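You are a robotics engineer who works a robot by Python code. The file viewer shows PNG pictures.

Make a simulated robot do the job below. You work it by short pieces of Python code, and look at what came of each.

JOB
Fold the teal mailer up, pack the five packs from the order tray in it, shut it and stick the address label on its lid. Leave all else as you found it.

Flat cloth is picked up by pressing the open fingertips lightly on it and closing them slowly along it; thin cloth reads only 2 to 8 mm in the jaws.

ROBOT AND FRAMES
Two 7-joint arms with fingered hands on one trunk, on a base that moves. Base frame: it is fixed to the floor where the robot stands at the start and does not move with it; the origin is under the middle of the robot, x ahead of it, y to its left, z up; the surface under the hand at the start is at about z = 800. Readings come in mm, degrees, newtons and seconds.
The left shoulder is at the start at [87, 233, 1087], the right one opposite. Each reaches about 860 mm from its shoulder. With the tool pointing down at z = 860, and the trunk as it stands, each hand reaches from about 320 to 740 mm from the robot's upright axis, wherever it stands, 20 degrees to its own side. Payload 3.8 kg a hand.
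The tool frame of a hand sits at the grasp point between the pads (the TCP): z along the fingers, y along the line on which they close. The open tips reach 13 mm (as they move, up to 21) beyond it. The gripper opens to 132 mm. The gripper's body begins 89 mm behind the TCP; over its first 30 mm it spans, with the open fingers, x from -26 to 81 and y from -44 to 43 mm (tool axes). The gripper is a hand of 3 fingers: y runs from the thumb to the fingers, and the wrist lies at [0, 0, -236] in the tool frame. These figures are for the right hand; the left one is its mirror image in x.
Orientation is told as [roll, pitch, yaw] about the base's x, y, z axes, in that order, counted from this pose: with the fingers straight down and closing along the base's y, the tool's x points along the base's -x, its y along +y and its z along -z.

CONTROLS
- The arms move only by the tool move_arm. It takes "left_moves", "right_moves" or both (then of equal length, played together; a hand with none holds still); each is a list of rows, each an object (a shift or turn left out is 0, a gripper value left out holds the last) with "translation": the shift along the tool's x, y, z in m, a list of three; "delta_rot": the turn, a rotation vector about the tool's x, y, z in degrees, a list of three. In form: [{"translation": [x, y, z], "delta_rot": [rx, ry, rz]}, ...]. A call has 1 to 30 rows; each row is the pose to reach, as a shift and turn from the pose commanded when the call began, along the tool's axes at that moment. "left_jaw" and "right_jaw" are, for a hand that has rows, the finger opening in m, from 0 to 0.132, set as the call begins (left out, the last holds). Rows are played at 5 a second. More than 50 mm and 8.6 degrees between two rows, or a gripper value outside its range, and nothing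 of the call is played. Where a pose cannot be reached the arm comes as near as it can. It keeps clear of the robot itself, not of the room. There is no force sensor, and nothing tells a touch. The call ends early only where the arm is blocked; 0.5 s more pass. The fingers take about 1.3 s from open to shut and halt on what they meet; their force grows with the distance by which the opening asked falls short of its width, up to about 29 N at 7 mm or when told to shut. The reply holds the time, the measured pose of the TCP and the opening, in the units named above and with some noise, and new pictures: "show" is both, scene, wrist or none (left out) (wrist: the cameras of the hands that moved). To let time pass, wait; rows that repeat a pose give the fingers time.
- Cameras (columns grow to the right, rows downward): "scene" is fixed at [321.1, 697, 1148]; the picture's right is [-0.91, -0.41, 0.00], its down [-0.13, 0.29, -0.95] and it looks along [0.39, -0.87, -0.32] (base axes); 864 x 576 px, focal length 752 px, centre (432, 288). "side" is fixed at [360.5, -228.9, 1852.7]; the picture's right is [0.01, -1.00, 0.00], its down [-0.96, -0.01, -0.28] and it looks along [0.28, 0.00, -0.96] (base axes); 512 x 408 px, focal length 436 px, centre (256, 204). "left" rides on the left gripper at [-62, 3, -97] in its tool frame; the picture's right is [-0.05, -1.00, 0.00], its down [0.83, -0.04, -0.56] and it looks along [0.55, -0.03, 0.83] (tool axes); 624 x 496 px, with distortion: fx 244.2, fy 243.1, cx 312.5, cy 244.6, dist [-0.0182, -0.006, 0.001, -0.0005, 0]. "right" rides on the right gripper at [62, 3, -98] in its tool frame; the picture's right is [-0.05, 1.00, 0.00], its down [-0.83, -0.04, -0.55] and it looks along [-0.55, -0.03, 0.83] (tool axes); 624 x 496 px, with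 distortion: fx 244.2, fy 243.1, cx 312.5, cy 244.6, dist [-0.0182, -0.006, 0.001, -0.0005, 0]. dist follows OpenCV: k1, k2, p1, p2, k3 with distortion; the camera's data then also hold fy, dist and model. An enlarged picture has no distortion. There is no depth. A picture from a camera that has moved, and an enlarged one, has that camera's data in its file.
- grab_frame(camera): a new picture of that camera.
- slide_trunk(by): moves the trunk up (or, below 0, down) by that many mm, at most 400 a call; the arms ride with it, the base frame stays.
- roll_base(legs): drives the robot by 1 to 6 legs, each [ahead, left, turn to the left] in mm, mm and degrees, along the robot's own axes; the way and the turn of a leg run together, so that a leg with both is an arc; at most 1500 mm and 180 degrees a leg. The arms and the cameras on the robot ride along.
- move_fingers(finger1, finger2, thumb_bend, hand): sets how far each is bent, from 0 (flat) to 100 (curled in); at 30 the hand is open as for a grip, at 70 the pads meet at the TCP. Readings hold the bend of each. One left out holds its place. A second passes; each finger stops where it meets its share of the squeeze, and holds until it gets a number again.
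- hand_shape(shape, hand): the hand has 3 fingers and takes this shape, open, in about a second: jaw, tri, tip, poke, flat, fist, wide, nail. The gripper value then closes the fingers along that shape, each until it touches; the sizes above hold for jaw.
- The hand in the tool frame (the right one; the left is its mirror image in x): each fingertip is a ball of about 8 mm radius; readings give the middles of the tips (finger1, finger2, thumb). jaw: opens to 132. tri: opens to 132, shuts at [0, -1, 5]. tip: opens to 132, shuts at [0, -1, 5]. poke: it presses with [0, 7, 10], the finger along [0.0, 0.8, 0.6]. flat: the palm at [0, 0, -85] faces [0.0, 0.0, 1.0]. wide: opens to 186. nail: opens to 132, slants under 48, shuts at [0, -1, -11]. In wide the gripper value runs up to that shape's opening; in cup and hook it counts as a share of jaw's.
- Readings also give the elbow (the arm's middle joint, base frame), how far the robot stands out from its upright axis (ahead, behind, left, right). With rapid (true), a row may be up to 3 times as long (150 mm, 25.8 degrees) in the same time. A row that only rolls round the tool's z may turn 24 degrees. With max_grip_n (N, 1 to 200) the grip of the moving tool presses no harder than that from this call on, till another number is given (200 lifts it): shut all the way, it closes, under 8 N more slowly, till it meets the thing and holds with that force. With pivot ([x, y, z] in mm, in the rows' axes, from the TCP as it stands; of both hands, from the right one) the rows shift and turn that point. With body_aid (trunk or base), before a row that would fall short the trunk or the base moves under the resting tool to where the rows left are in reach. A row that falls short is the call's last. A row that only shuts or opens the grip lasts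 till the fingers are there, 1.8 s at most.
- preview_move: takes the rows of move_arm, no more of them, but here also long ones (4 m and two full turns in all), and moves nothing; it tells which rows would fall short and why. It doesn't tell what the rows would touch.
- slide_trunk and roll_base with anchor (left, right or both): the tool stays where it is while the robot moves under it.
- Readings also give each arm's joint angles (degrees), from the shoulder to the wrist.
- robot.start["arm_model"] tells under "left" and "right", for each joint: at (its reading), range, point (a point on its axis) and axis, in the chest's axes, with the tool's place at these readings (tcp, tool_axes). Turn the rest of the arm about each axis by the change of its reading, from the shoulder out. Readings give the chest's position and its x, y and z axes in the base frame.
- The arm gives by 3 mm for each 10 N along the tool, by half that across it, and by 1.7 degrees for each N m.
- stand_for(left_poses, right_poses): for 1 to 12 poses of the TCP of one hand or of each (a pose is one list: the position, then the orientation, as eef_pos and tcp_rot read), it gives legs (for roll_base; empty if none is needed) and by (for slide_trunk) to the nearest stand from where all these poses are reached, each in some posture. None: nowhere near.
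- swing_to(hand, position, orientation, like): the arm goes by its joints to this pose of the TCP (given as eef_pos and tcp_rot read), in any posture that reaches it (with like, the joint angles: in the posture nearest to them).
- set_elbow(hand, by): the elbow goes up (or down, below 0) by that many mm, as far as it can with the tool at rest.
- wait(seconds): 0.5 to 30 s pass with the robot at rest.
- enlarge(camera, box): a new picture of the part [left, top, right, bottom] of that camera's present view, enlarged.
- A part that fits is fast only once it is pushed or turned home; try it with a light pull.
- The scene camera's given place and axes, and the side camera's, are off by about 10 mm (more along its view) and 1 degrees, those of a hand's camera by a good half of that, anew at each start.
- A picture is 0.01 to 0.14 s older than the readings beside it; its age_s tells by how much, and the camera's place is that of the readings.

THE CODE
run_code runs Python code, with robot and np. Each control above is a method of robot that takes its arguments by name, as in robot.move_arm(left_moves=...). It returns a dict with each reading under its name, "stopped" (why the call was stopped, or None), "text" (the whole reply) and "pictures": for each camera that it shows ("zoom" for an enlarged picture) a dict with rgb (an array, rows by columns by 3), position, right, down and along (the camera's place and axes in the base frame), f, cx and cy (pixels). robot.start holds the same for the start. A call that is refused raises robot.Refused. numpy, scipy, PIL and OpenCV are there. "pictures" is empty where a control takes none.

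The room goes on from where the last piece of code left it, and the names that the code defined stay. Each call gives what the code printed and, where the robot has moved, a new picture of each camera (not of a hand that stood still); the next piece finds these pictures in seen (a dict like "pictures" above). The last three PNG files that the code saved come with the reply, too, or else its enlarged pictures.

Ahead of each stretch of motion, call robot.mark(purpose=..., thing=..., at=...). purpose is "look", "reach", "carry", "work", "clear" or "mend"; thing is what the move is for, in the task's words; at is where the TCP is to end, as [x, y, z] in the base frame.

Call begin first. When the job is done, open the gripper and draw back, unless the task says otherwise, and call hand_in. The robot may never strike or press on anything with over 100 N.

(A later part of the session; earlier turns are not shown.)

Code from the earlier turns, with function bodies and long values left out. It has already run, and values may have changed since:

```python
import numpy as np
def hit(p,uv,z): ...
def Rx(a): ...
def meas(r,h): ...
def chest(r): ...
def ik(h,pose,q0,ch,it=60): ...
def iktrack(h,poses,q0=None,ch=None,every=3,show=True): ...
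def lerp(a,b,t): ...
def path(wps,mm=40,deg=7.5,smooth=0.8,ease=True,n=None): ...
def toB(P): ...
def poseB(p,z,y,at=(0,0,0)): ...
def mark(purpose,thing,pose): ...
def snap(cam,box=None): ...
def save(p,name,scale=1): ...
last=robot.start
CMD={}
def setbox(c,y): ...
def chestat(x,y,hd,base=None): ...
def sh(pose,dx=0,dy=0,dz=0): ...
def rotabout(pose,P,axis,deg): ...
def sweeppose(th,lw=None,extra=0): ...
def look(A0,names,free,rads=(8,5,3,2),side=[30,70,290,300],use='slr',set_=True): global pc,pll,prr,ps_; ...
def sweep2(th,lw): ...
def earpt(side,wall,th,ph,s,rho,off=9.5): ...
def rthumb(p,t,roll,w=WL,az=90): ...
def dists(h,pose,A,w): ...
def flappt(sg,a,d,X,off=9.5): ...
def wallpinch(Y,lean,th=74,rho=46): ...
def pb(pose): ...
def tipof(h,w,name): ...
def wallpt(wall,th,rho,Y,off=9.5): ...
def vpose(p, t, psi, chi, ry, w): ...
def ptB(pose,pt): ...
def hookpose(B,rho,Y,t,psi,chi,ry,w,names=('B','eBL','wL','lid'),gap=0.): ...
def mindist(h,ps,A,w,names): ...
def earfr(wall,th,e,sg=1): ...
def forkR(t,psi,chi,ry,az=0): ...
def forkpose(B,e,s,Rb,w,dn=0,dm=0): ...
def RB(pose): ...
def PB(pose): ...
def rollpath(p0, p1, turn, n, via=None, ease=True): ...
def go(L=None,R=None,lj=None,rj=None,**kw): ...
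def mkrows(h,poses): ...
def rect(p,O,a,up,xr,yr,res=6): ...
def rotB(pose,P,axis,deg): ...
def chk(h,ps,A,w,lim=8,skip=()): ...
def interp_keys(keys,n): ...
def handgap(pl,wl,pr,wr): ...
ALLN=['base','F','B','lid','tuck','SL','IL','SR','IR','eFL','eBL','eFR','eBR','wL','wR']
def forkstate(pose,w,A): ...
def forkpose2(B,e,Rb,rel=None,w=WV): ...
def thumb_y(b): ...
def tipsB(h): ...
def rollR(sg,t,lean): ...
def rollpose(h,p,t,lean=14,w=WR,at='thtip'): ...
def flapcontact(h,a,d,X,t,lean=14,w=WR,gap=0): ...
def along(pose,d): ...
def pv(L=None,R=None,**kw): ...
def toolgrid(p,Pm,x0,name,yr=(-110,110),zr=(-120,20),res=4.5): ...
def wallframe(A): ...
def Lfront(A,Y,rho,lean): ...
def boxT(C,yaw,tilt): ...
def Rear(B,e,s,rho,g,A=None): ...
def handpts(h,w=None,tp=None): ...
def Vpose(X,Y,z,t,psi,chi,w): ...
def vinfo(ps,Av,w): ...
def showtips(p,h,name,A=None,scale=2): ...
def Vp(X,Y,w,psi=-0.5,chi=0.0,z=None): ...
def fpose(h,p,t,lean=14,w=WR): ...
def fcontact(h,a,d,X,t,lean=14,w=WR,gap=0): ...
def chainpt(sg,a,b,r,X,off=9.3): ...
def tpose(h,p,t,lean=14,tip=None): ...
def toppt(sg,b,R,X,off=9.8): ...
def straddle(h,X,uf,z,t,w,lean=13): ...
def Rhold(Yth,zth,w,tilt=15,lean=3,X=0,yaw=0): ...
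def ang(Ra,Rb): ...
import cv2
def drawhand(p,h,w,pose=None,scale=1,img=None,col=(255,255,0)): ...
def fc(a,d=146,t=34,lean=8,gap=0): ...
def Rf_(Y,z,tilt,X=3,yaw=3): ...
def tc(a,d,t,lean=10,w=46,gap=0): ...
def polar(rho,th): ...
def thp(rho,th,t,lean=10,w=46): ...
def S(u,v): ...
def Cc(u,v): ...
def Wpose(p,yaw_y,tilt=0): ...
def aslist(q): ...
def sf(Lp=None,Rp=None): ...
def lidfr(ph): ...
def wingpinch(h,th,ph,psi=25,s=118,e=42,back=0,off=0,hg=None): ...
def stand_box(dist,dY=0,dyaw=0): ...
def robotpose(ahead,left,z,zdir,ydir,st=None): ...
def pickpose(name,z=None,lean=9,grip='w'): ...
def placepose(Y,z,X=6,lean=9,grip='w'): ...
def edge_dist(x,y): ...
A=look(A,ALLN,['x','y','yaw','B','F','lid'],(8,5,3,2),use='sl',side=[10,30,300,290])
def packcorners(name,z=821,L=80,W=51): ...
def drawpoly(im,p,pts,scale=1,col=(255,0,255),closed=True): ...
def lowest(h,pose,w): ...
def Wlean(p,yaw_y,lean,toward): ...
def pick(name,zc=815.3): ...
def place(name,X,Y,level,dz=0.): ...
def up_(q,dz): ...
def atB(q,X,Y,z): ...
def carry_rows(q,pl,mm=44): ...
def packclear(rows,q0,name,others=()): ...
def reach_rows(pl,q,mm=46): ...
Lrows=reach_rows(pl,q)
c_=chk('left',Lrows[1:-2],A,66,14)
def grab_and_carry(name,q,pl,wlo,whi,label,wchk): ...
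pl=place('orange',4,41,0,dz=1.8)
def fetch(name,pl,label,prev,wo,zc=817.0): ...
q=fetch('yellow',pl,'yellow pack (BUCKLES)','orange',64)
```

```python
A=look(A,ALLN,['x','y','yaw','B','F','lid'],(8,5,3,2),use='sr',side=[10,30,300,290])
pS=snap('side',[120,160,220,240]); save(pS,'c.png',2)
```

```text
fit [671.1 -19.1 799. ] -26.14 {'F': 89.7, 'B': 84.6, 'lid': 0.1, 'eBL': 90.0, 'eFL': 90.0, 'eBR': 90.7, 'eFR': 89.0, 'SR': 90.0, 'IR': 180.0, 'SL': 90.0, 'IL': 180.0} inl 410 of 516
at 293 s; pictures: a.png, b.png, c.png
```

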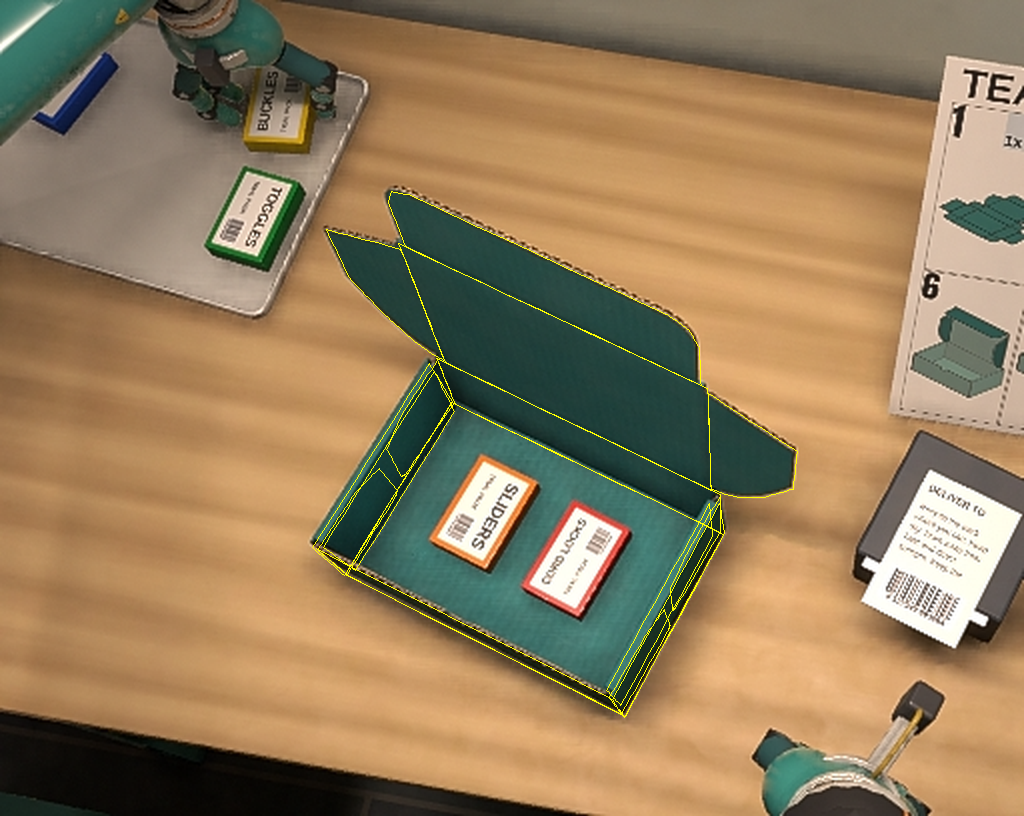

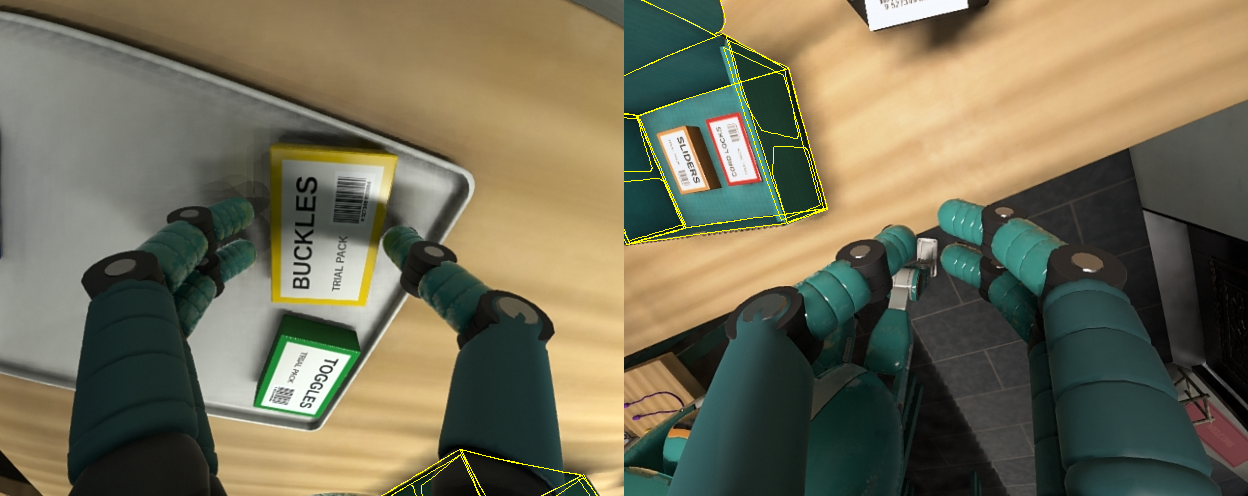

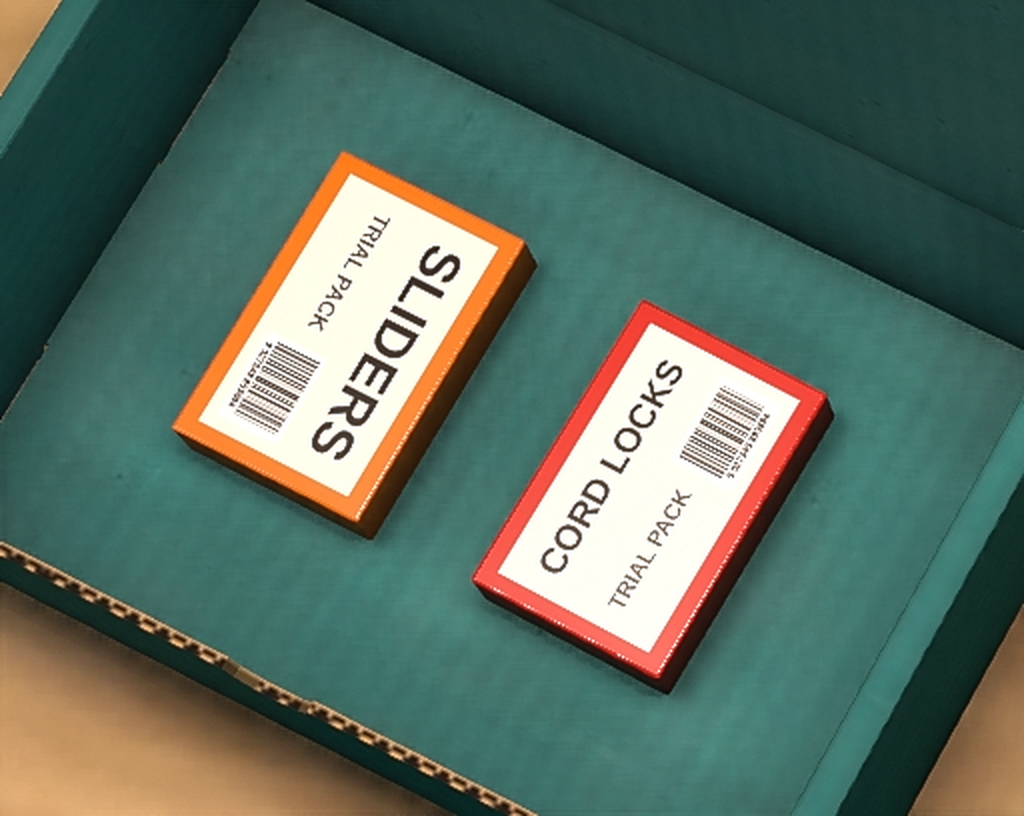

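```python
def ctr(pS,c,z):
    P=np.array([hit(pS,S(*u),z) for u in c]); lg=((P[2]-P[1])+(P[3]-P[0]))/2
    return P.mean(0)+np.array([-2,-1.5,0]),np.degrees(np.arctan2(lg[1],lg[0]))
cR_,aR_=ctr(pS,[(473,578),(658,679),(828,396),(643,300)],819.5)
cO_,aO_=ctr(pS,[(173,427),(356,521),(527,241),(344,152)],819.5)
print(cR_,aR_,cO_,aO_)
setbox(np.array([674.,-15.5,799.]),-26.1); A.update(B=87,lid=-2.4,F=88)
print(toB(cR_),toB(cO_))
def carry_rows(q,pl,mm=44):
    PB_=toB(pl[0]); Q=toB(q[0])
    w1=up_(q,45)
    w2=atB(lerp(q,pl,.7),min(20,Q[0]),250,124)
    w3=atB(pl,PB_[0]-3,130,130)
    w4=atB(pl,PB_[0]-2,PB_[1]+(0 if PB_[1]>0 else 12),124 if PB_[1]>0 else 108)
    w5=up_(pl,25)
    return [up_(CMD['left'],8)]+path([up_(CMD['left'],8),w1,w2,w3,w4,w5],mm=mm,deg=7.5)+[up_(pl,9),up_(pl,2.5),pl]
def reach_rows(pl,q,mm=46):
    PB_=toB(pl[0]); Q=toB(q[0])
    w0=up_(pl,30)
    w1=atB(pl,PB_[0]-2,PB_[1]+(0 if PB_[1]>0 else 8),118 if PB_[1]>0 else 100)
    w2=atB(lerp(pl,q,.1),PB_[0]-5,130,128)
    w3=atB(lerp(pl,q,.4),min(20,Q[0]),250,118)
    return [pl,up_(pl,8)]+path([up_(pl,8),w0,w1,w2,w3,up_(q,45),up_(q,14)],mm=mm,deg=7.5)+[up_(q,4),q]
b_=toB(cR_)
pl=place('yellow',b_[0],b_[1],1,dz=1.8)
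grab_and_carry('yellow',q,pl,44,50.5,'yellow pack (BUCKLES)',50)
```

```text
[661.08 -56.03 819.5 ] -27.577254885243885 [698.97  18.86 819.5 ] -26.8457344158213
[  6.23 -42.09  20.5 ] [ 7.31 41.84 20.5 ]
width 47.9 [[-11.2, 31.8, 5.2], [11.8, 32.0, 5.1], [0.1, -32.1, 3.9]]
20 {'tray': (0.1, 0), 'lid': (11.1, 18), 'IR': (12.8, 18)} [np.float64(29.9), np.float64(28.5)]
width 46.9 [-0.1 -1.3 -0.3]
at 299 s; pictures: scene, left, side
```

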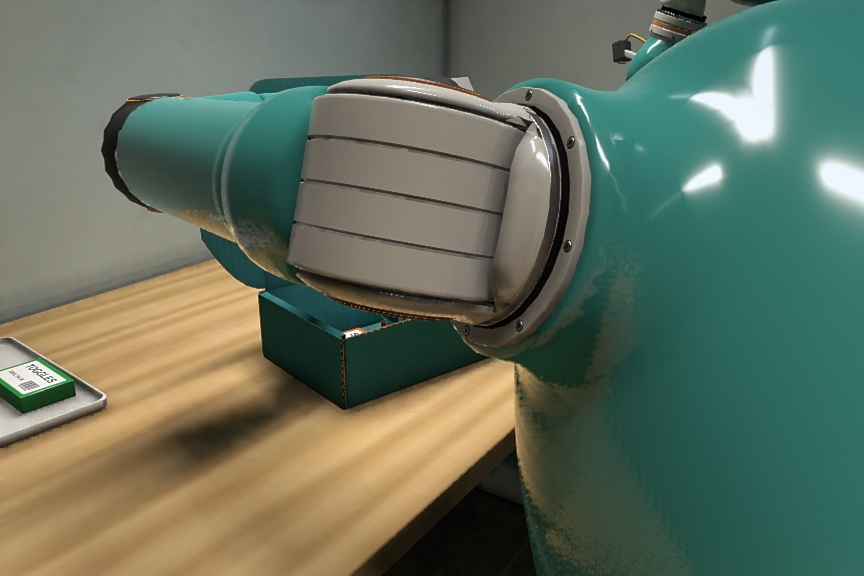

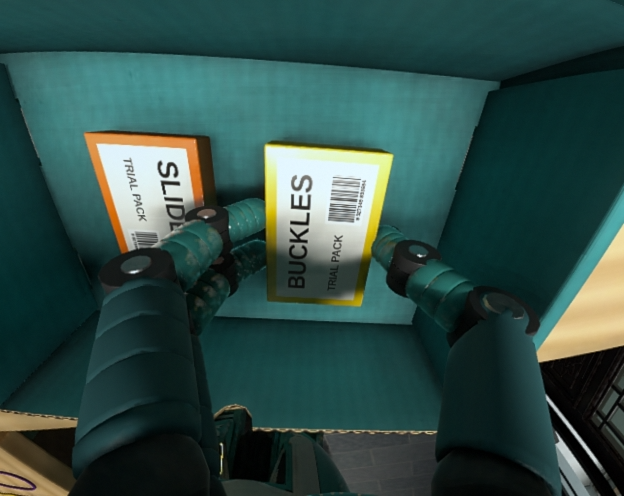

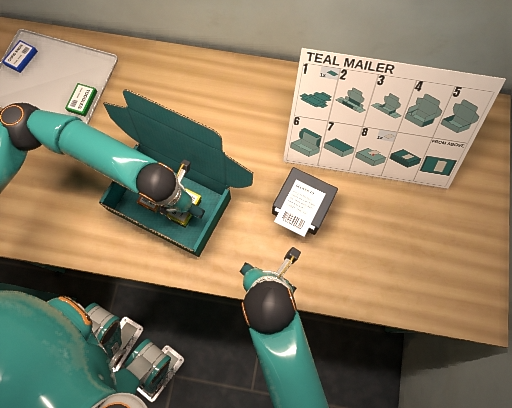

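```python
q=pick('blue',817.2)
PB_=toB(pl[0]); Q=toB(q[0])
w0=up_(pl,30); w1=atB(pl,PB_[0]-3,PB_[1]+8,104)
w2=atB(lerp(pl,q,.25),-8,130,128); w3=atB(lerp(pl,q,.6),10,250,118)
rows_=[pl,up_(pl,8)]+path([up_(pl,8),w0,w1,w2,w3,up_(q,45),up_(q,14)],mm=46,deg=8)+[up_(q,4),q]
k_=6
print(len(rows_),chk('left',rows_[1:k_],A,64,14),chk('left',rows_[k_-1:-2],A,94,18),pv(L=rows_))
print(np.round([q[0]+q[1]@tipof('left',94,n) for n in ('f1tip','f2tip','thtip')],1), lowest('left',q,94))
b_=toB(cO_); pl2=place('blue',b_[0]-4,b_[1],1,dz=1.8)
print(chk('left',[pl2,up_(pl2,20),up_(pl2,50)],A,90,14),pv(L=[up_(q,30),pl2]))
```

```text
23 {'lid': (11.6, 0)} {'tray': (5.8, 15)} every row is in reach
[[1048.2  454.1  817.9]
 [1036.9  433.3  814.1]
 [1141.1  389.7  817.7]] (804.8, 'f2nail')
{'F': (12.4, 0), 'B': (13.6, 0), 'lid': (11.2, 0)} every row is in reach
at 299 s; pictures: scene, side
```

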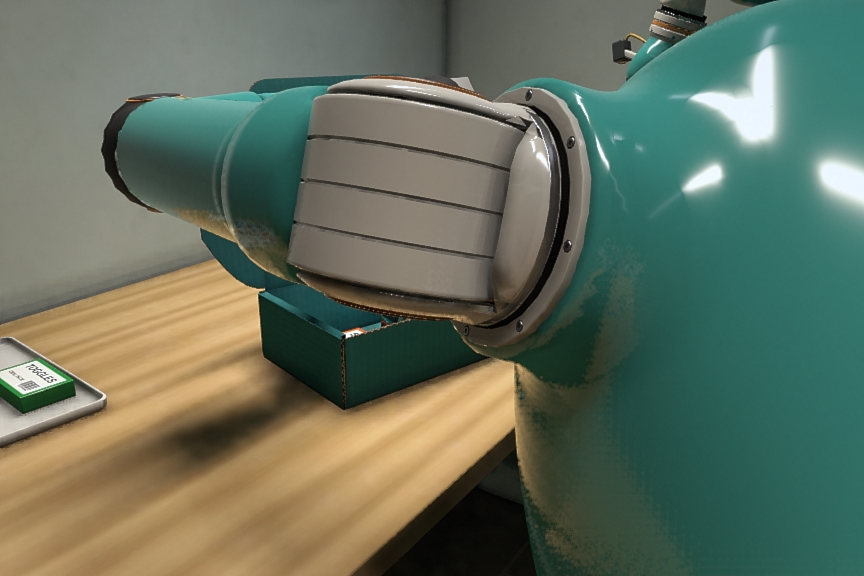

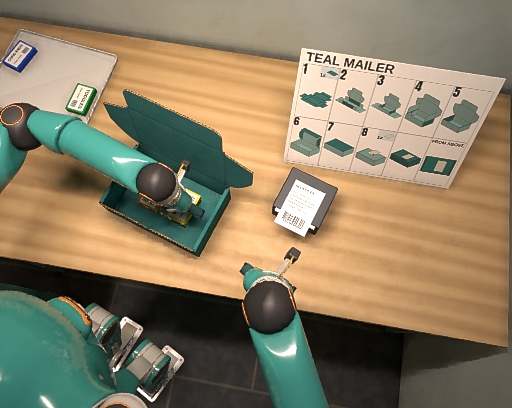

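```python
mark('clear','yellow pack (BUCKLES)',rows_[k_-1])
go(L=rows_[:k_],lj=64)
mark('reach','blue pack (CORD ENDS)',q)
go(L=rows_[k_:],lj=94)
print(np.round(meas(last,'left')[0]-q[0],1))
```

```text
[0.2 1.8 0.2]
at 306 s; pictures: scene, left, side
```

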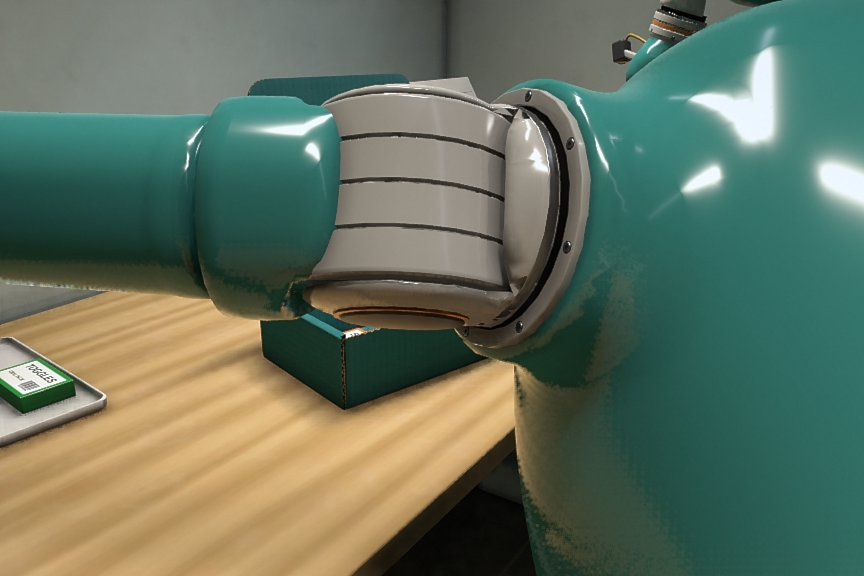

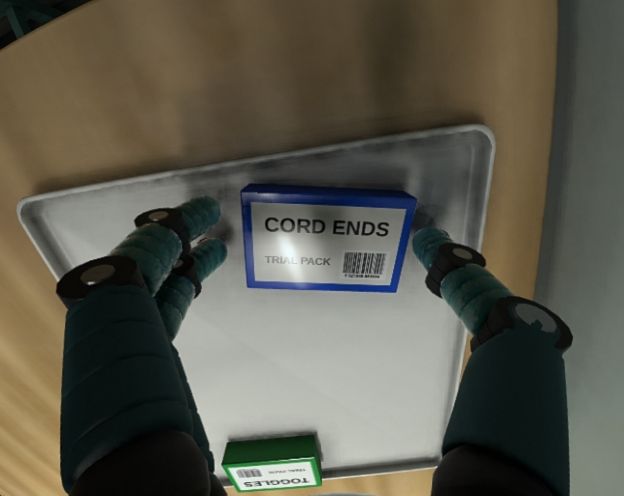

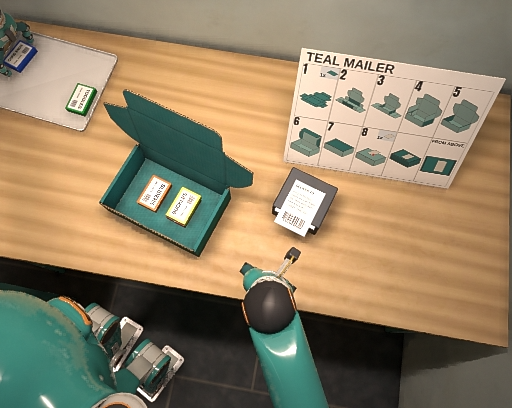

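```python
pl=pl2
grab_and_carry('blue',q,pl,71,80,'blue pack (CORD ENDS)',79)
```

```text
width 75.3 [[-12.2, 44.4, 4.8], [12.0, 43.9, 5.3], [-0.1, -48.8, 4.4]]
21 {'table': (13.7, 0), 'tray': (-0.3, 0), 'lid': (12.6, 19)} [np.float64(30.1), np.float64(27.1)]
width 73.7 [-0.7  0.1  1.2]
at 311 s; pictures: scene, left, side
```

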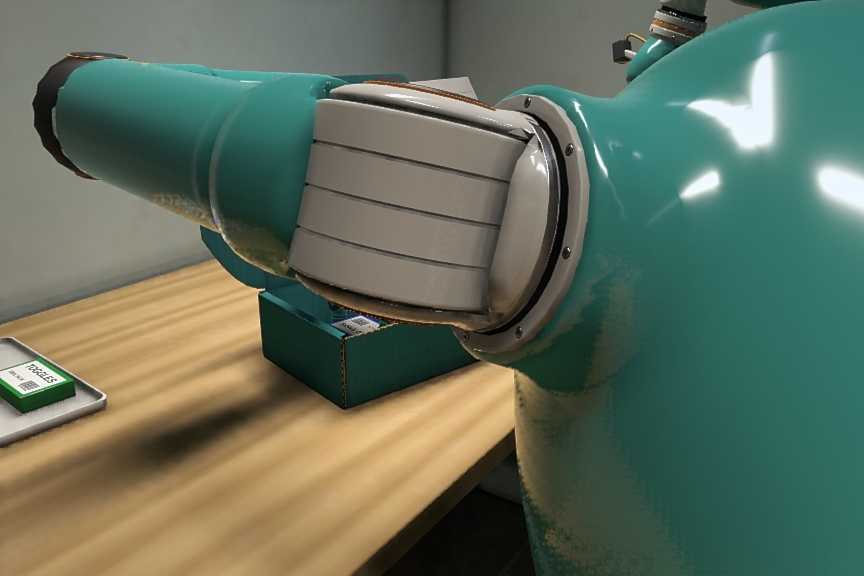

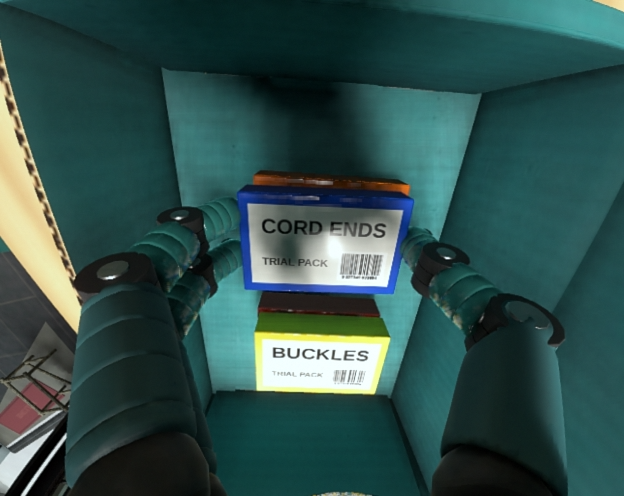

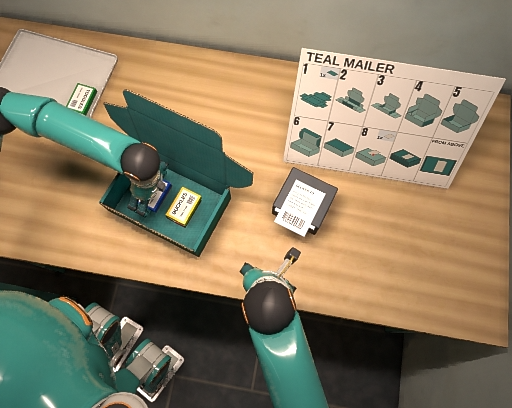

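```python
q=fetch('green',pl,'green pack (TOGGLES)','blue',91,zc=816.2)
```

```text
16 {'F': (12.3, 0), 'B': (13.7, 0), 'lid': (11.9, 0), 'tray': (6.6, 12)} every row is in reach
[0.3 1.9 0.2]
at 316 s; pictures: scene, left, side
```

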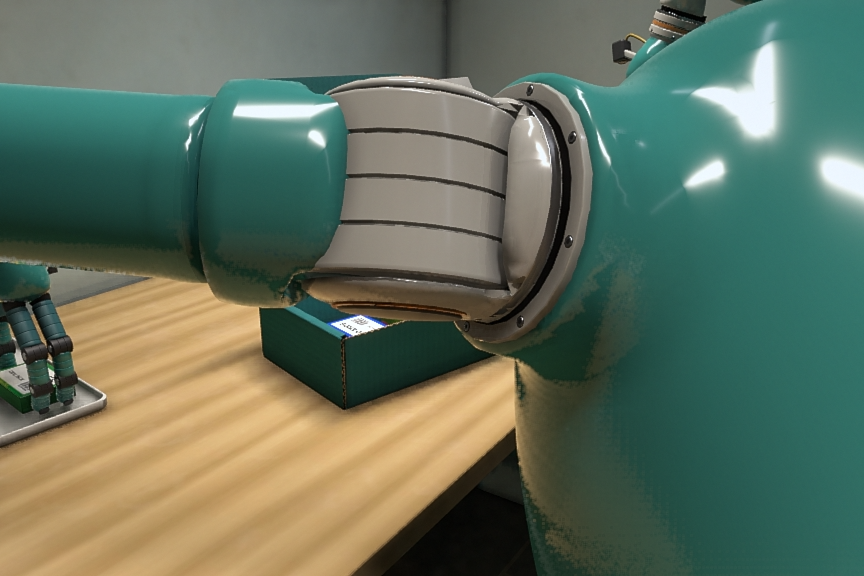

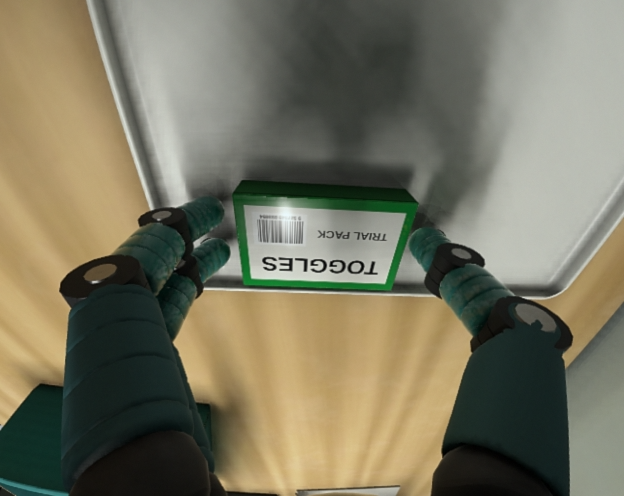

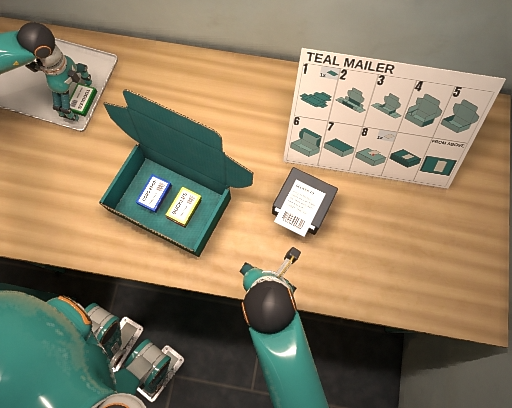

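```python
b_=toB(cO_); pl=place('green',b_[0]-3,b_[1],2,dz=0.6)
grab_and_carry('green',q,pl,71,80,'green pack (TOGGLES)',79)
```

```text
width 74.3 [[-12.1, 44.3, 4.9], [11.5, 44.4, 5.2], [0.2, -47.7, 4.8]]
16 {'tray': (0.5, 0), 'lid': (13.2, 14)} [np.float64(31.1), np.float64(29.9)]
width 73.8 [-0.5  0.7  2.2]
at 321 s; pictures: scene, left, side
```

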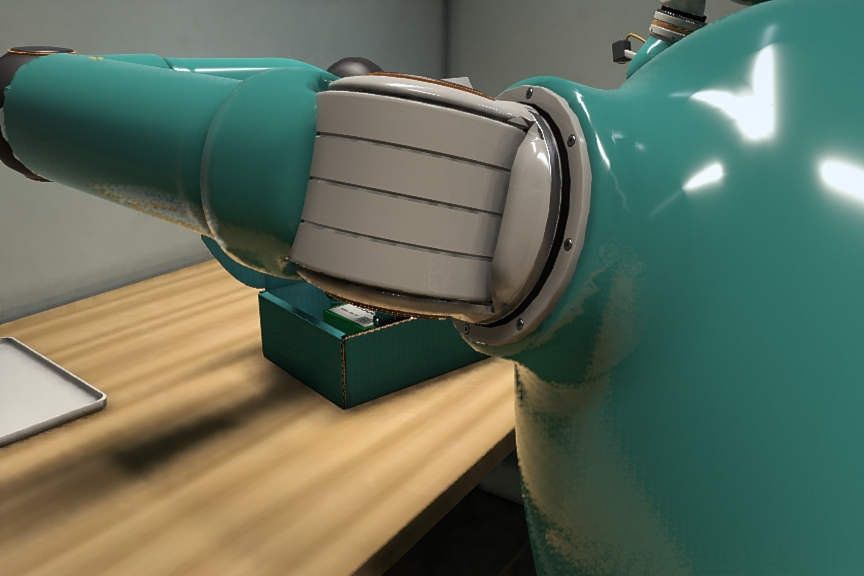

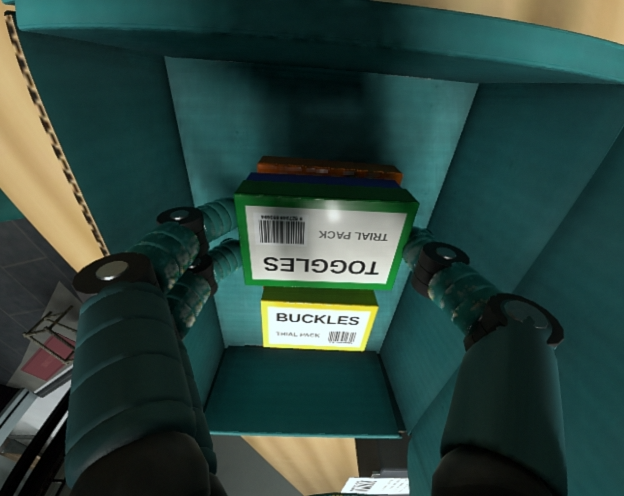

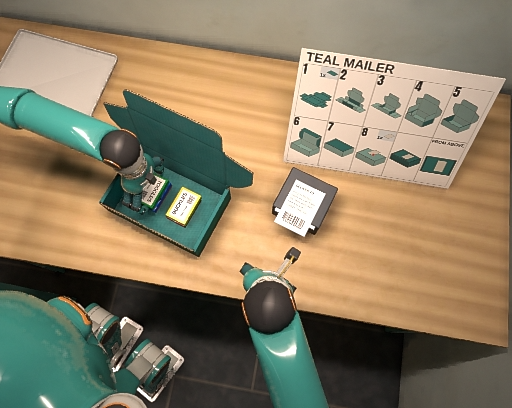

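```python
pR=snap('right',[0,300,200,460]); save(pR,'a.png',1.5)
pc=snap('side',[285,118,385,168]); save(pc,'b.png',2.2)
pc2=snap('side',[380,135,470,192]); save(pc2,'c.png',2.2)
```

```text
at 321 s; pictures: a.png, b.png, c.png
```

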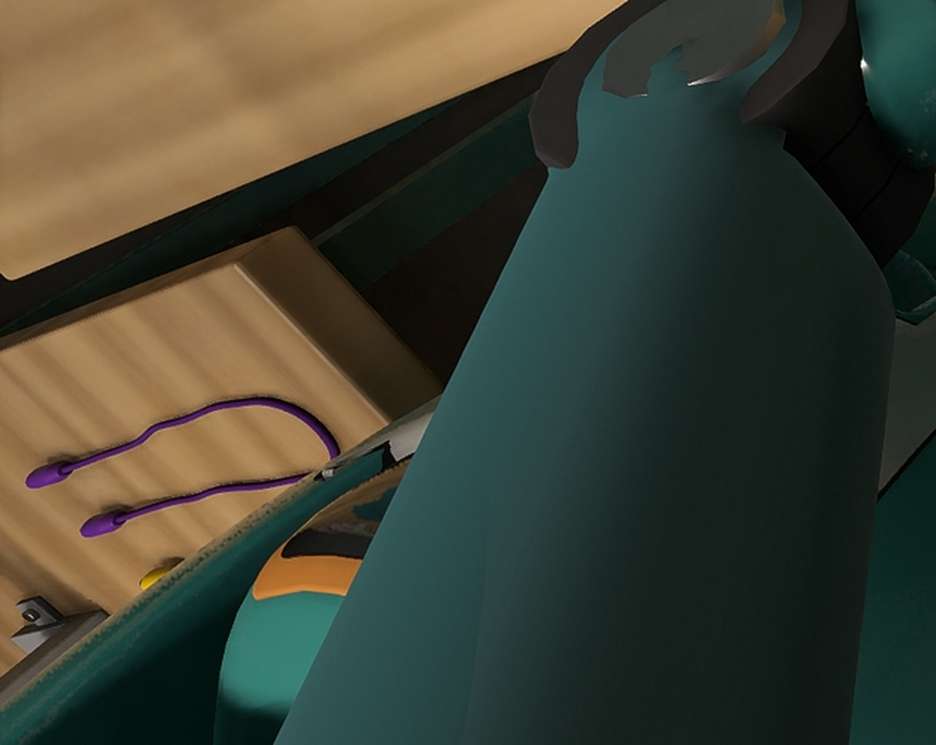

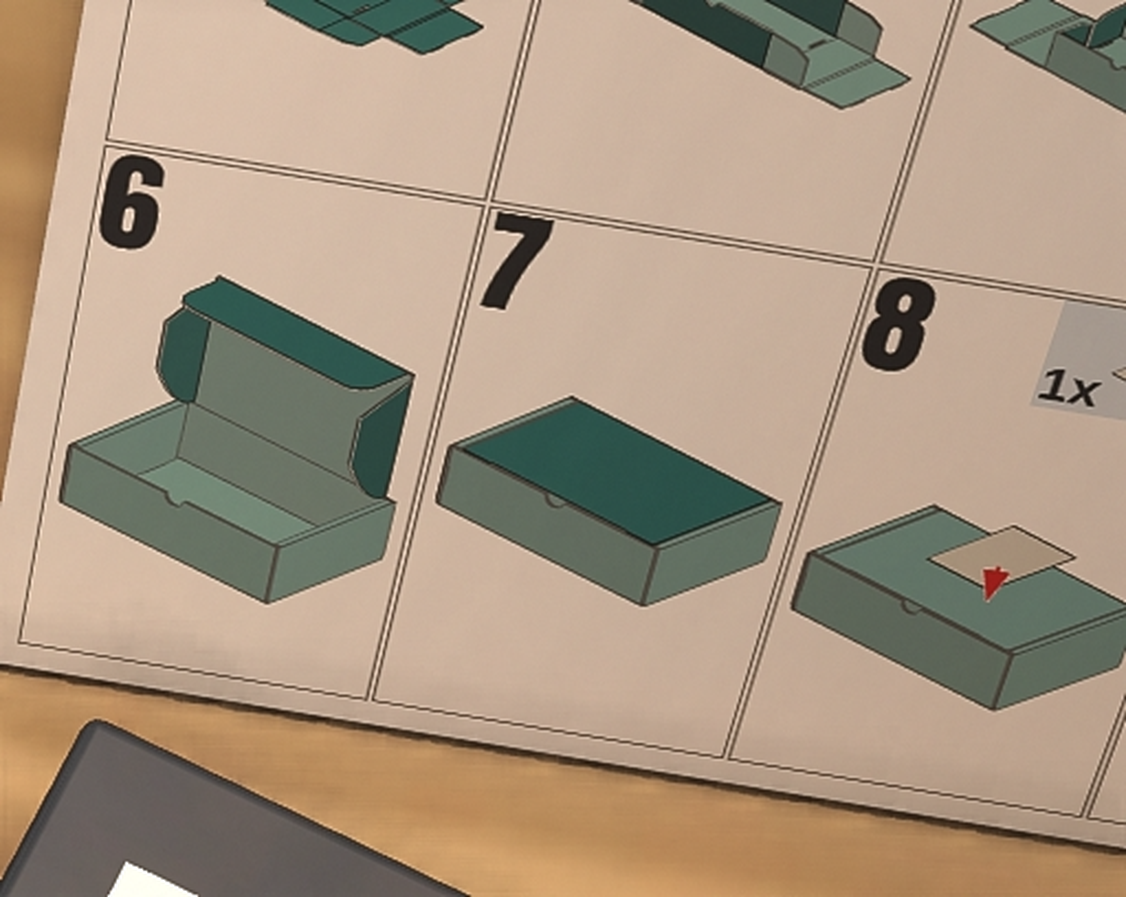

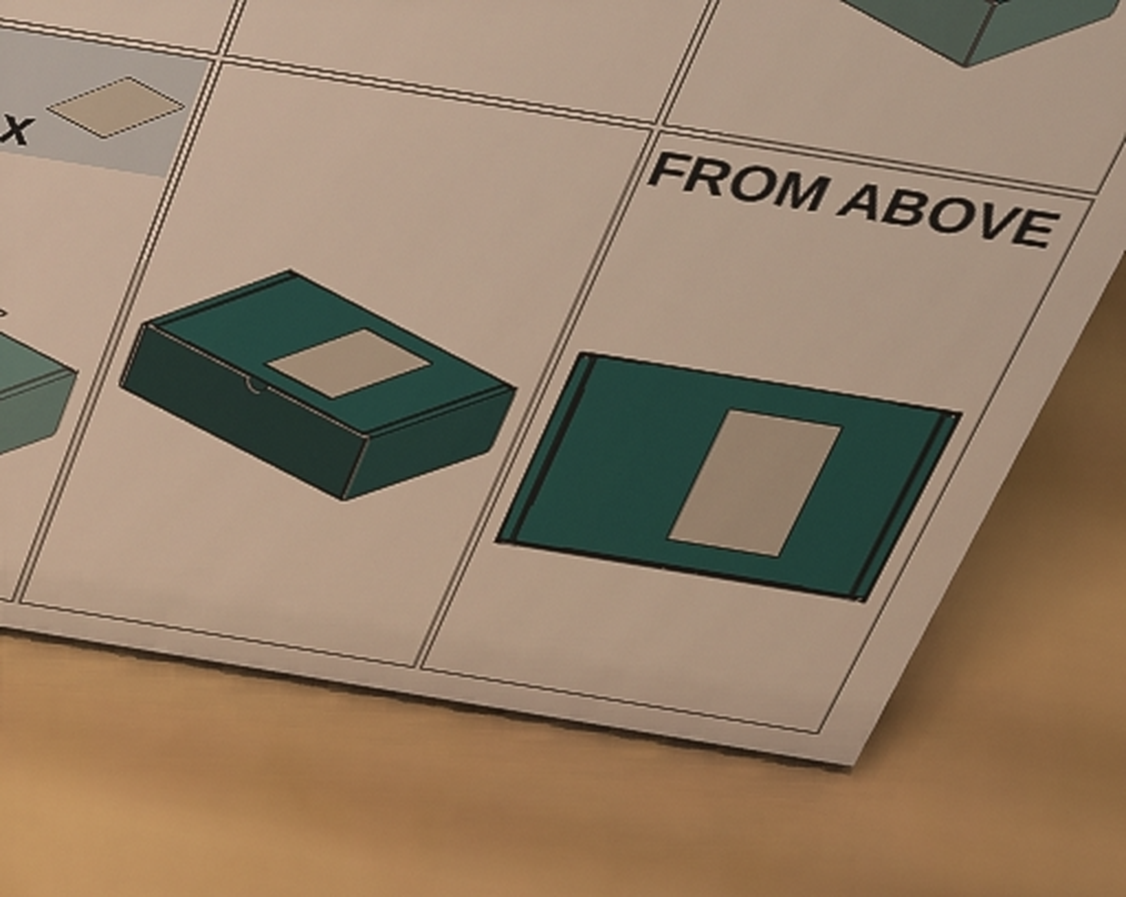

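```python
src=np.float32([[497,541],[865,601],[961,413],[581,353]])
dst=np.float32([[-82.5,127.5],[-82.5,-127.5],[82.5,-127.5],[82.5,127.5]])
H=cv2.getPerspectiveTransform(src,dst)
lab=cv2.perspectiveTransform(np.float32([[[668,538],[779,556],[843,427],[730,409]]]),H)[0]
print(np.round(lab,1),lab.mean(0))
for z in (780,799):
    print(z,[np.round(hit(pR,(u/1.5,v/1.5),z)) for u,v in ((237,263),(390,420),(0,352))])
```

```text
[[-56.7  17.8]
 [-56.7 -58.6]
 [ 56.6 -58.8]
 [ 56.6  17.3]] [ -0.04 -20.57]
780 [array([521., 526., 780.]), array([398., 544., 780.]), array([564., 778., 780.])]
799 [array([519., 477., 799.]), array([404., 494., 799.]), array([559., 715., 799.])]
at 321 s; pictures: none, as the robot has not moved
```

```python
PH0=-5.4; HG=np.array([84.4,0,76.4])
def tuckpinch(h,tau,ph=PH0,b=48,Yp=94,back=0,flip=True,hg=None,yaw=0):
    sg=1 if h=='left' else -1
    u,n=lidfr(ph); t=np.radians(tau)
    d=u*np.cos(t)+n*np.sin(t); m=n*np.cos(t)-u*np.sin(t)
    z=np.array([0,-sg,0.])*np.cos(np.radians(yaw))-d*np.sin(np.radians(yaw))
    P=(HG if hg is None else hg)+160*u+b*d+np.array([0,sg*Yp,0.])-back*z
    return poseB(P,z,m if flip else -m,at=(0,0,4))
ch=chest(last); qR=np.array(last['right_joint angles']); print(qR)
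for flip in (True,False):
    r=ik('right',tuckpinch('right',0,flip=flip),qR,ch); print(flip,np.round(r[0]),round(r[1],1))
r=ik('right',tuckpinch('right',0),qR,ch)
iktrack('right',[tuckpinch('right',t) for t in np.linspace(0,112,9)],q0=r[0],ch=ch,every=2)
for t in (0,30,60,90,112):
    print(t,chk('right',[tuckpinch('right',t)],dict(A,tuck=t),3,15))
print(chk('right',[tuckpinch('right',0,back=b) for b in (0,15,30,45)],A,30,15))
for dist in (570,600):
  st=stand_box(dist); ch2=chestat(*st); print('stand',np.round(st))
  for psi in (35,):
    seq=[wingpinch('right',th,PH0,psi,110,45) for th in np.linspace(0,100,11)]+[wingpinch('right',100,ph,psi,110,45) for ph in np.linspace(0,40,9)]
    iktrack('right',seq,q0=np.array([110,50,-55,45,-68,95,-150.]),ch=ch2,every=5)
for th in (0,30,60,85,100):
    print(th,chk('right',[wingpinch('right',th,PH0,35,110,45)],dict(A,tuck=56,wR=th),3,25,skip=('wR',)),round(handgap(wingpinch('left',th,PH0,35,110,45),3,wingpinch('right',th,PH0,35,110,45),3)))
```

```text
[ 93.8 104.3 -41.4 125.4 -70.4  84.9 -39.9]
True [ 88.  57. -38.  72. -24.  69.  21.] 0.0
False [  82.   46.  -17.   72.  -45.   77. -147.] 0.2
r 0 [ 88.  57. -38.  72. -24.  69.  21.] err 0.0 elbow [ 333. -312. 1015.] wrist [ 620. -362. 1082.]
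r 2 [ 82.  57. -31.  80. -28.  67.  -2.] err 0.0 elbow [ 315. -314.  994.] wrist [ 600. -351. 1079.]
r 4 [ 76.  56. -24.  85. -34.  67. -27.] err 0.0 elbow [ 302. -310.  967.] wrist [ 583. -343. 1065.]
r 6 [ 70.  52. -18.  87. -40.  69. -53.] err 0.0 elbow [ 297. -300.  938.] wrist [ 574. -339. 1044.]
r 8 [ 67.  47. -14.  86. -45.  72. -81.] err 0.0 elbow [ 301. -286.  913.] wrist [ 575. -339. 1021.]
0 {'tuck': (-0.5, 0), 'wR': (8.3, 0)}
30 {'tuck': (-0.6, 0), 'wR': (8.9, 0)}
60 {'tuck': (-0.3, 0), 'wR': (14.1, 0)}
90 {'tuck': (0.4, 0)}
112 {'lid': (12.6, 0), 'tuck': (-0.0, 0), 'wR': (5.4, 0)}
{'tuck': (13.1, 0), 'wR': (8.3, 0)}
stand [162. 235. -26.]
r 0 [ 113.   49.  -56.   38.  -67.   98. -158.] err 0.1 elbow [ 368. -241. 1113.] wrist [ 644. -333. 1181.]
r 5 [114.  71. -68.  93. -82.  68. -79.] err 0.0 elbow [ 268. -305. 1142.] wrist [ 548. -213. 1194.]
r 10 [ 129.   56.  -82.   97. -101.   86.  -10.] err 0.0 elbow [ 341. -245. 1188.] wrist [ 578.  -62. 1198.]
r 15 [ 131.   59.  -96.  127. -133.   86.   25.] err 0.1 elbow [ 326. -255. 1194.] wrist [ 467.   -7. 1102.]
r 19 [ 145.   39. -130.  135. -152.   97.   66.] err 0.0 elbow [ 388. -158. 1234.] wrist [412.  20. 995.]
stand [135. 248. -26.]
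r 0 [ 119.   38.  -54.   12.  -75.  102. -169.] err 9.2 elbow [ 382. -174. 1132.] wrist [ 634. -328. 1181.]
r 5 [110.  65. -60.  85. -85.  73. -83.] err 0.0 elbow [ 267. -283. 1120.] wrist [ 548. -213. 1194.]
r 10 [ 126.   53.  -78.   89. -104.   86.  -15.] err 0.0 elbow [ 329. -225. 1172.] wrist [ 578.  -62. 1198.]
r 15 [ 128.   59.  -94.  122. -134.   84.   20.] err 0.1 elbow [ 302. -244. 1181.] wrist [ 467.   -7. 1102.]
r 19 [ 143.   41. -129.  130. -154.   92.   62.] err 0.0 elbow [ 356. -160. 1227.] wrist [412.  20. 995.]
0 {} 284
30 {} 282
60 {} 200
85 {} 127
100 {'tuck': (20.0, 0)} 68
at 321 s; pictures: none, as the robot has not moved
```

```python
def WP(h,th,ph=PH0,back=0,**k): return wingpinch(h,th,ph,35,110,45,back=back,**k)
cL=CMD['left']; cR=CMD['right']
Lpre=WP('left',0,back=62); Rpre=tuckpinch('right',0,back=48)
print(pb(Lpre),pb(Rpre),pb(cR))
Lup=sh(cL,-4,0,68)
L1=[cL,sh(cL,0,0,8),sh(cL,-1,0,34),Lup]
s_,an_=rollpath(Lup,Lpre,+1,15); print(an_)
s2_,an2_=rollpath(Lup,Lpre,-1,15); print(an2_)
def bow(ps,v,power=1):
    n=len(ps); return [sh(q,*(np.array(v)*np.sin(np.pi*((i+1)/n)**power))) for i,q in enumerate(ps)]
L2=bow(s_,(-62,45,15),1.3)
print(pv(L=L1+L2)); iktrack('left',L1+L2)
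for i,q in enumerate(L2): print(i,np.round(toB(q[0])),chk('left',[q],A,91 if i<3 else 50,25))
r_,an_=rollpath(cR,Rpre,+1,15); print(an_)
R2=bow(r_,(-10,-45,0),1.2)
print(pv(R=R2)); iktrack('right',R2); print(chk('right',R2,A,30,30))
```

```text
P[ 99.8 198.4 239.7] x[-0.05  0.82 -0.57] y[ 1.   -0.   -0.09] z[-0.08 -0.57 -0.82] P[ 104.  -146.   283.5] x[-0.09 -0.   -1.  ] y[-1.    0.    0.09] z[0. 1. 0.] P[ -79.9 -302.9  199.7] x[ 0.96 -0.12  0.24] y[-0.09 -0.99 -0.13] z[ 0.26  0.11 -0.96]
178.29625066400976
178.29625066400976
every row is in reach
l 0 [113.  51. -75. 106. -87.  88.  87.] err 0.0 elbow [ 784.  306. 1100.] wrist [ 696.   20. 1090.]
l 3 [123.  53. -78. 105. -77.  89.  86.] err 0.0 elbow [ 776.  309. 1156.] wrist [ 693.   22. 1158.]
l 6 [123.  65. -75. 112. -73.  86.  54.] err 0.0 elbow [ 781.  373. 1165.] wrist [ 717.   82. 1181.]
l 9 [119.  79. -69. 116. -66.  84.   5.] err 0.0 elbow [ 771.  455. 1165.] wrist [ 754.  159. 1208.]
l 12 [113.  89. -63. 112. -57.  84. -51.] err 0.0 elbow [ 752.  510. 1161.] wrist [ 804.  223. 1229.]
l 15 [ 109.   89.  -60.  100.  -52.   85. -102.] err 0.0 elbow [ 753.  513. 1153.] wrist [ 866.  249. 1236.]
l 18 [ 107.   80.  -55.   83.  -53.   89. -136.] err 0.1 elbow [ 774.  470. 1134.] wrist [ 927.  233. 1231.]
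0 [ -1.  53. 129.] {'lid': (24.5, 0)}
1 [ -4.  67. 137.] {}
2 [ -8.  83. 147.] {}
3 [-10. 101. 157.] {}
4 [-12. 120. 168.] {}
5 [-13. 138. 179.] {}
6 [-11. 155. 190.] {}
7 [ -7. 171. 201.] {}
8 [  0. 184. 211.] {}
9 [ 10. 195. 219.] {}
10 [ 24. 202. 226.] {}
11 [ 40. 206. 232.] {}
12 [ 59. 206. 236.] {'wL': (20.2, 0)}
13 [ 79. 204. 239.] {}
14 [100. 198. 240.] {}
103.60547326132578
every row is in reach
r 0 [ 93. 105. -42. 123. -68.  83. -39.] err 0.0 elbow [ 116. -314. 1162.] wrist [ 404. -264. 1227.]
r 3 [ 91. 104. -44. 111. -55.  76. -34.] err 0.0 elbow [ 120. -317. 1157.] wrist [ 411. -326. 1224.]
r 6 [ 89.  97. -46.  97. -40.  75. -23.] err 0.0 elbow [ 151. -330. 1134.] wrist [ 437. -389. 1199.]
r 9 [ 90.  85. -48.  84. -26.  75.  -8.] err 0.0 elbow [ 207. -340. 1100.] wrist [ 489. -425. 1154.]
r 12 [ 92.  72. -51.  73. -15.  75.   6.] err 0.0 elbow [ 273. -335. 1067.] wrist [ 557. -422. 1106.]
r 14 [ 93.  64. -52.  68. -10.  74.  13.] err 0.0 elbow [ 313. -324. 1051.] wrist [ 599. -405. 1082.]
{'tuck': (29.3, 14)}
at 321 s; pictures: scene, side
```

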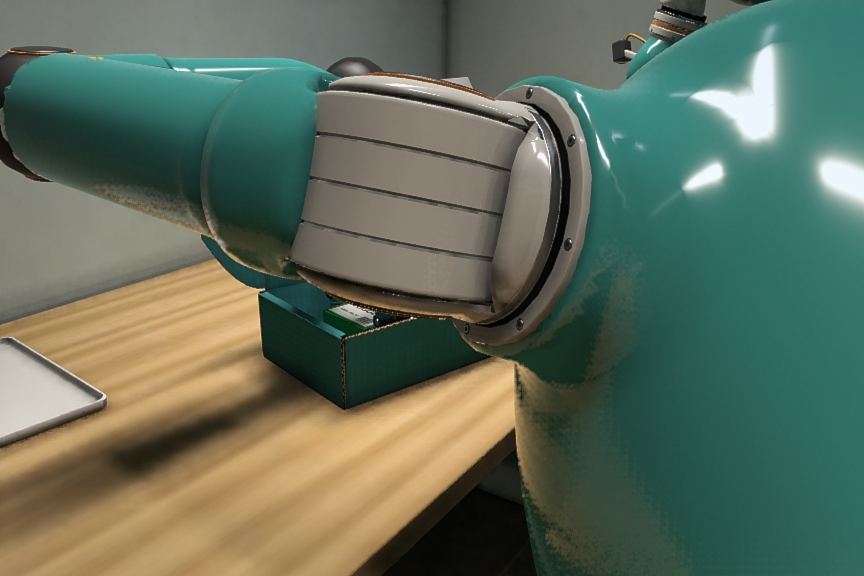

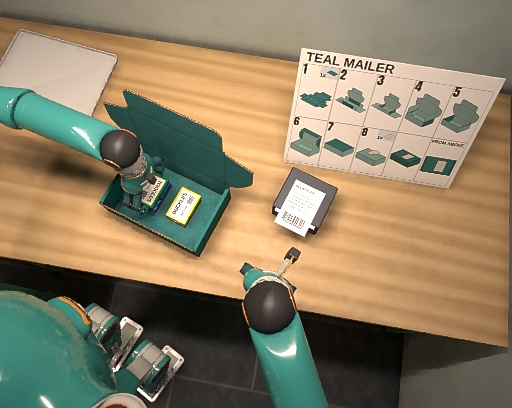

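```python
mark('clear','green pack (TOGGLES)',Lup)
go(L=L1,lj=91)
mark('reach','tuck flap and left wing of the lid',Rpre)
go(L=L2,R=R2,lj=30,rj=30,rapid=True,max_grip_n=20)
print(last['left_joint angles'],last['right_joint angles'])
A.update(tuck=0,wL=0,wR=0)
A=look(A,ALLN,['x','y','yaw','B','F','lid','tuck'],(8,5,3,2),use='slr',side=[10,30,300,290])
pS=snap('side',[90,130,240,260]); save(pS,'c.png',2.4)
```

```text
[95.9, 73.8, -34.3, 82.8, -62.9, 97.8, -130.8] [93.3, 64.1, -50.4, 68.0, -11.2, 73.8, 14.1]
fit [677.1 -12.6 799. ] -26.79 {'F': 89.0, 'B': 86.7, 'lid': -2.8, 'eBL': 90.0, 'eFL': 90.0, 'eBR': 90.7, 'eFR': 89.0, 'SR': 90.0, 'IR': 180.0, 'SL': 90.0, 'IL': 180.0, 'tuck': 1.1, 'wL': 0.0, 'wR': 0.0} inl 441 of 652
at 327 s; pictures: scene, right, left, side, a.png, b.png, c.png
```

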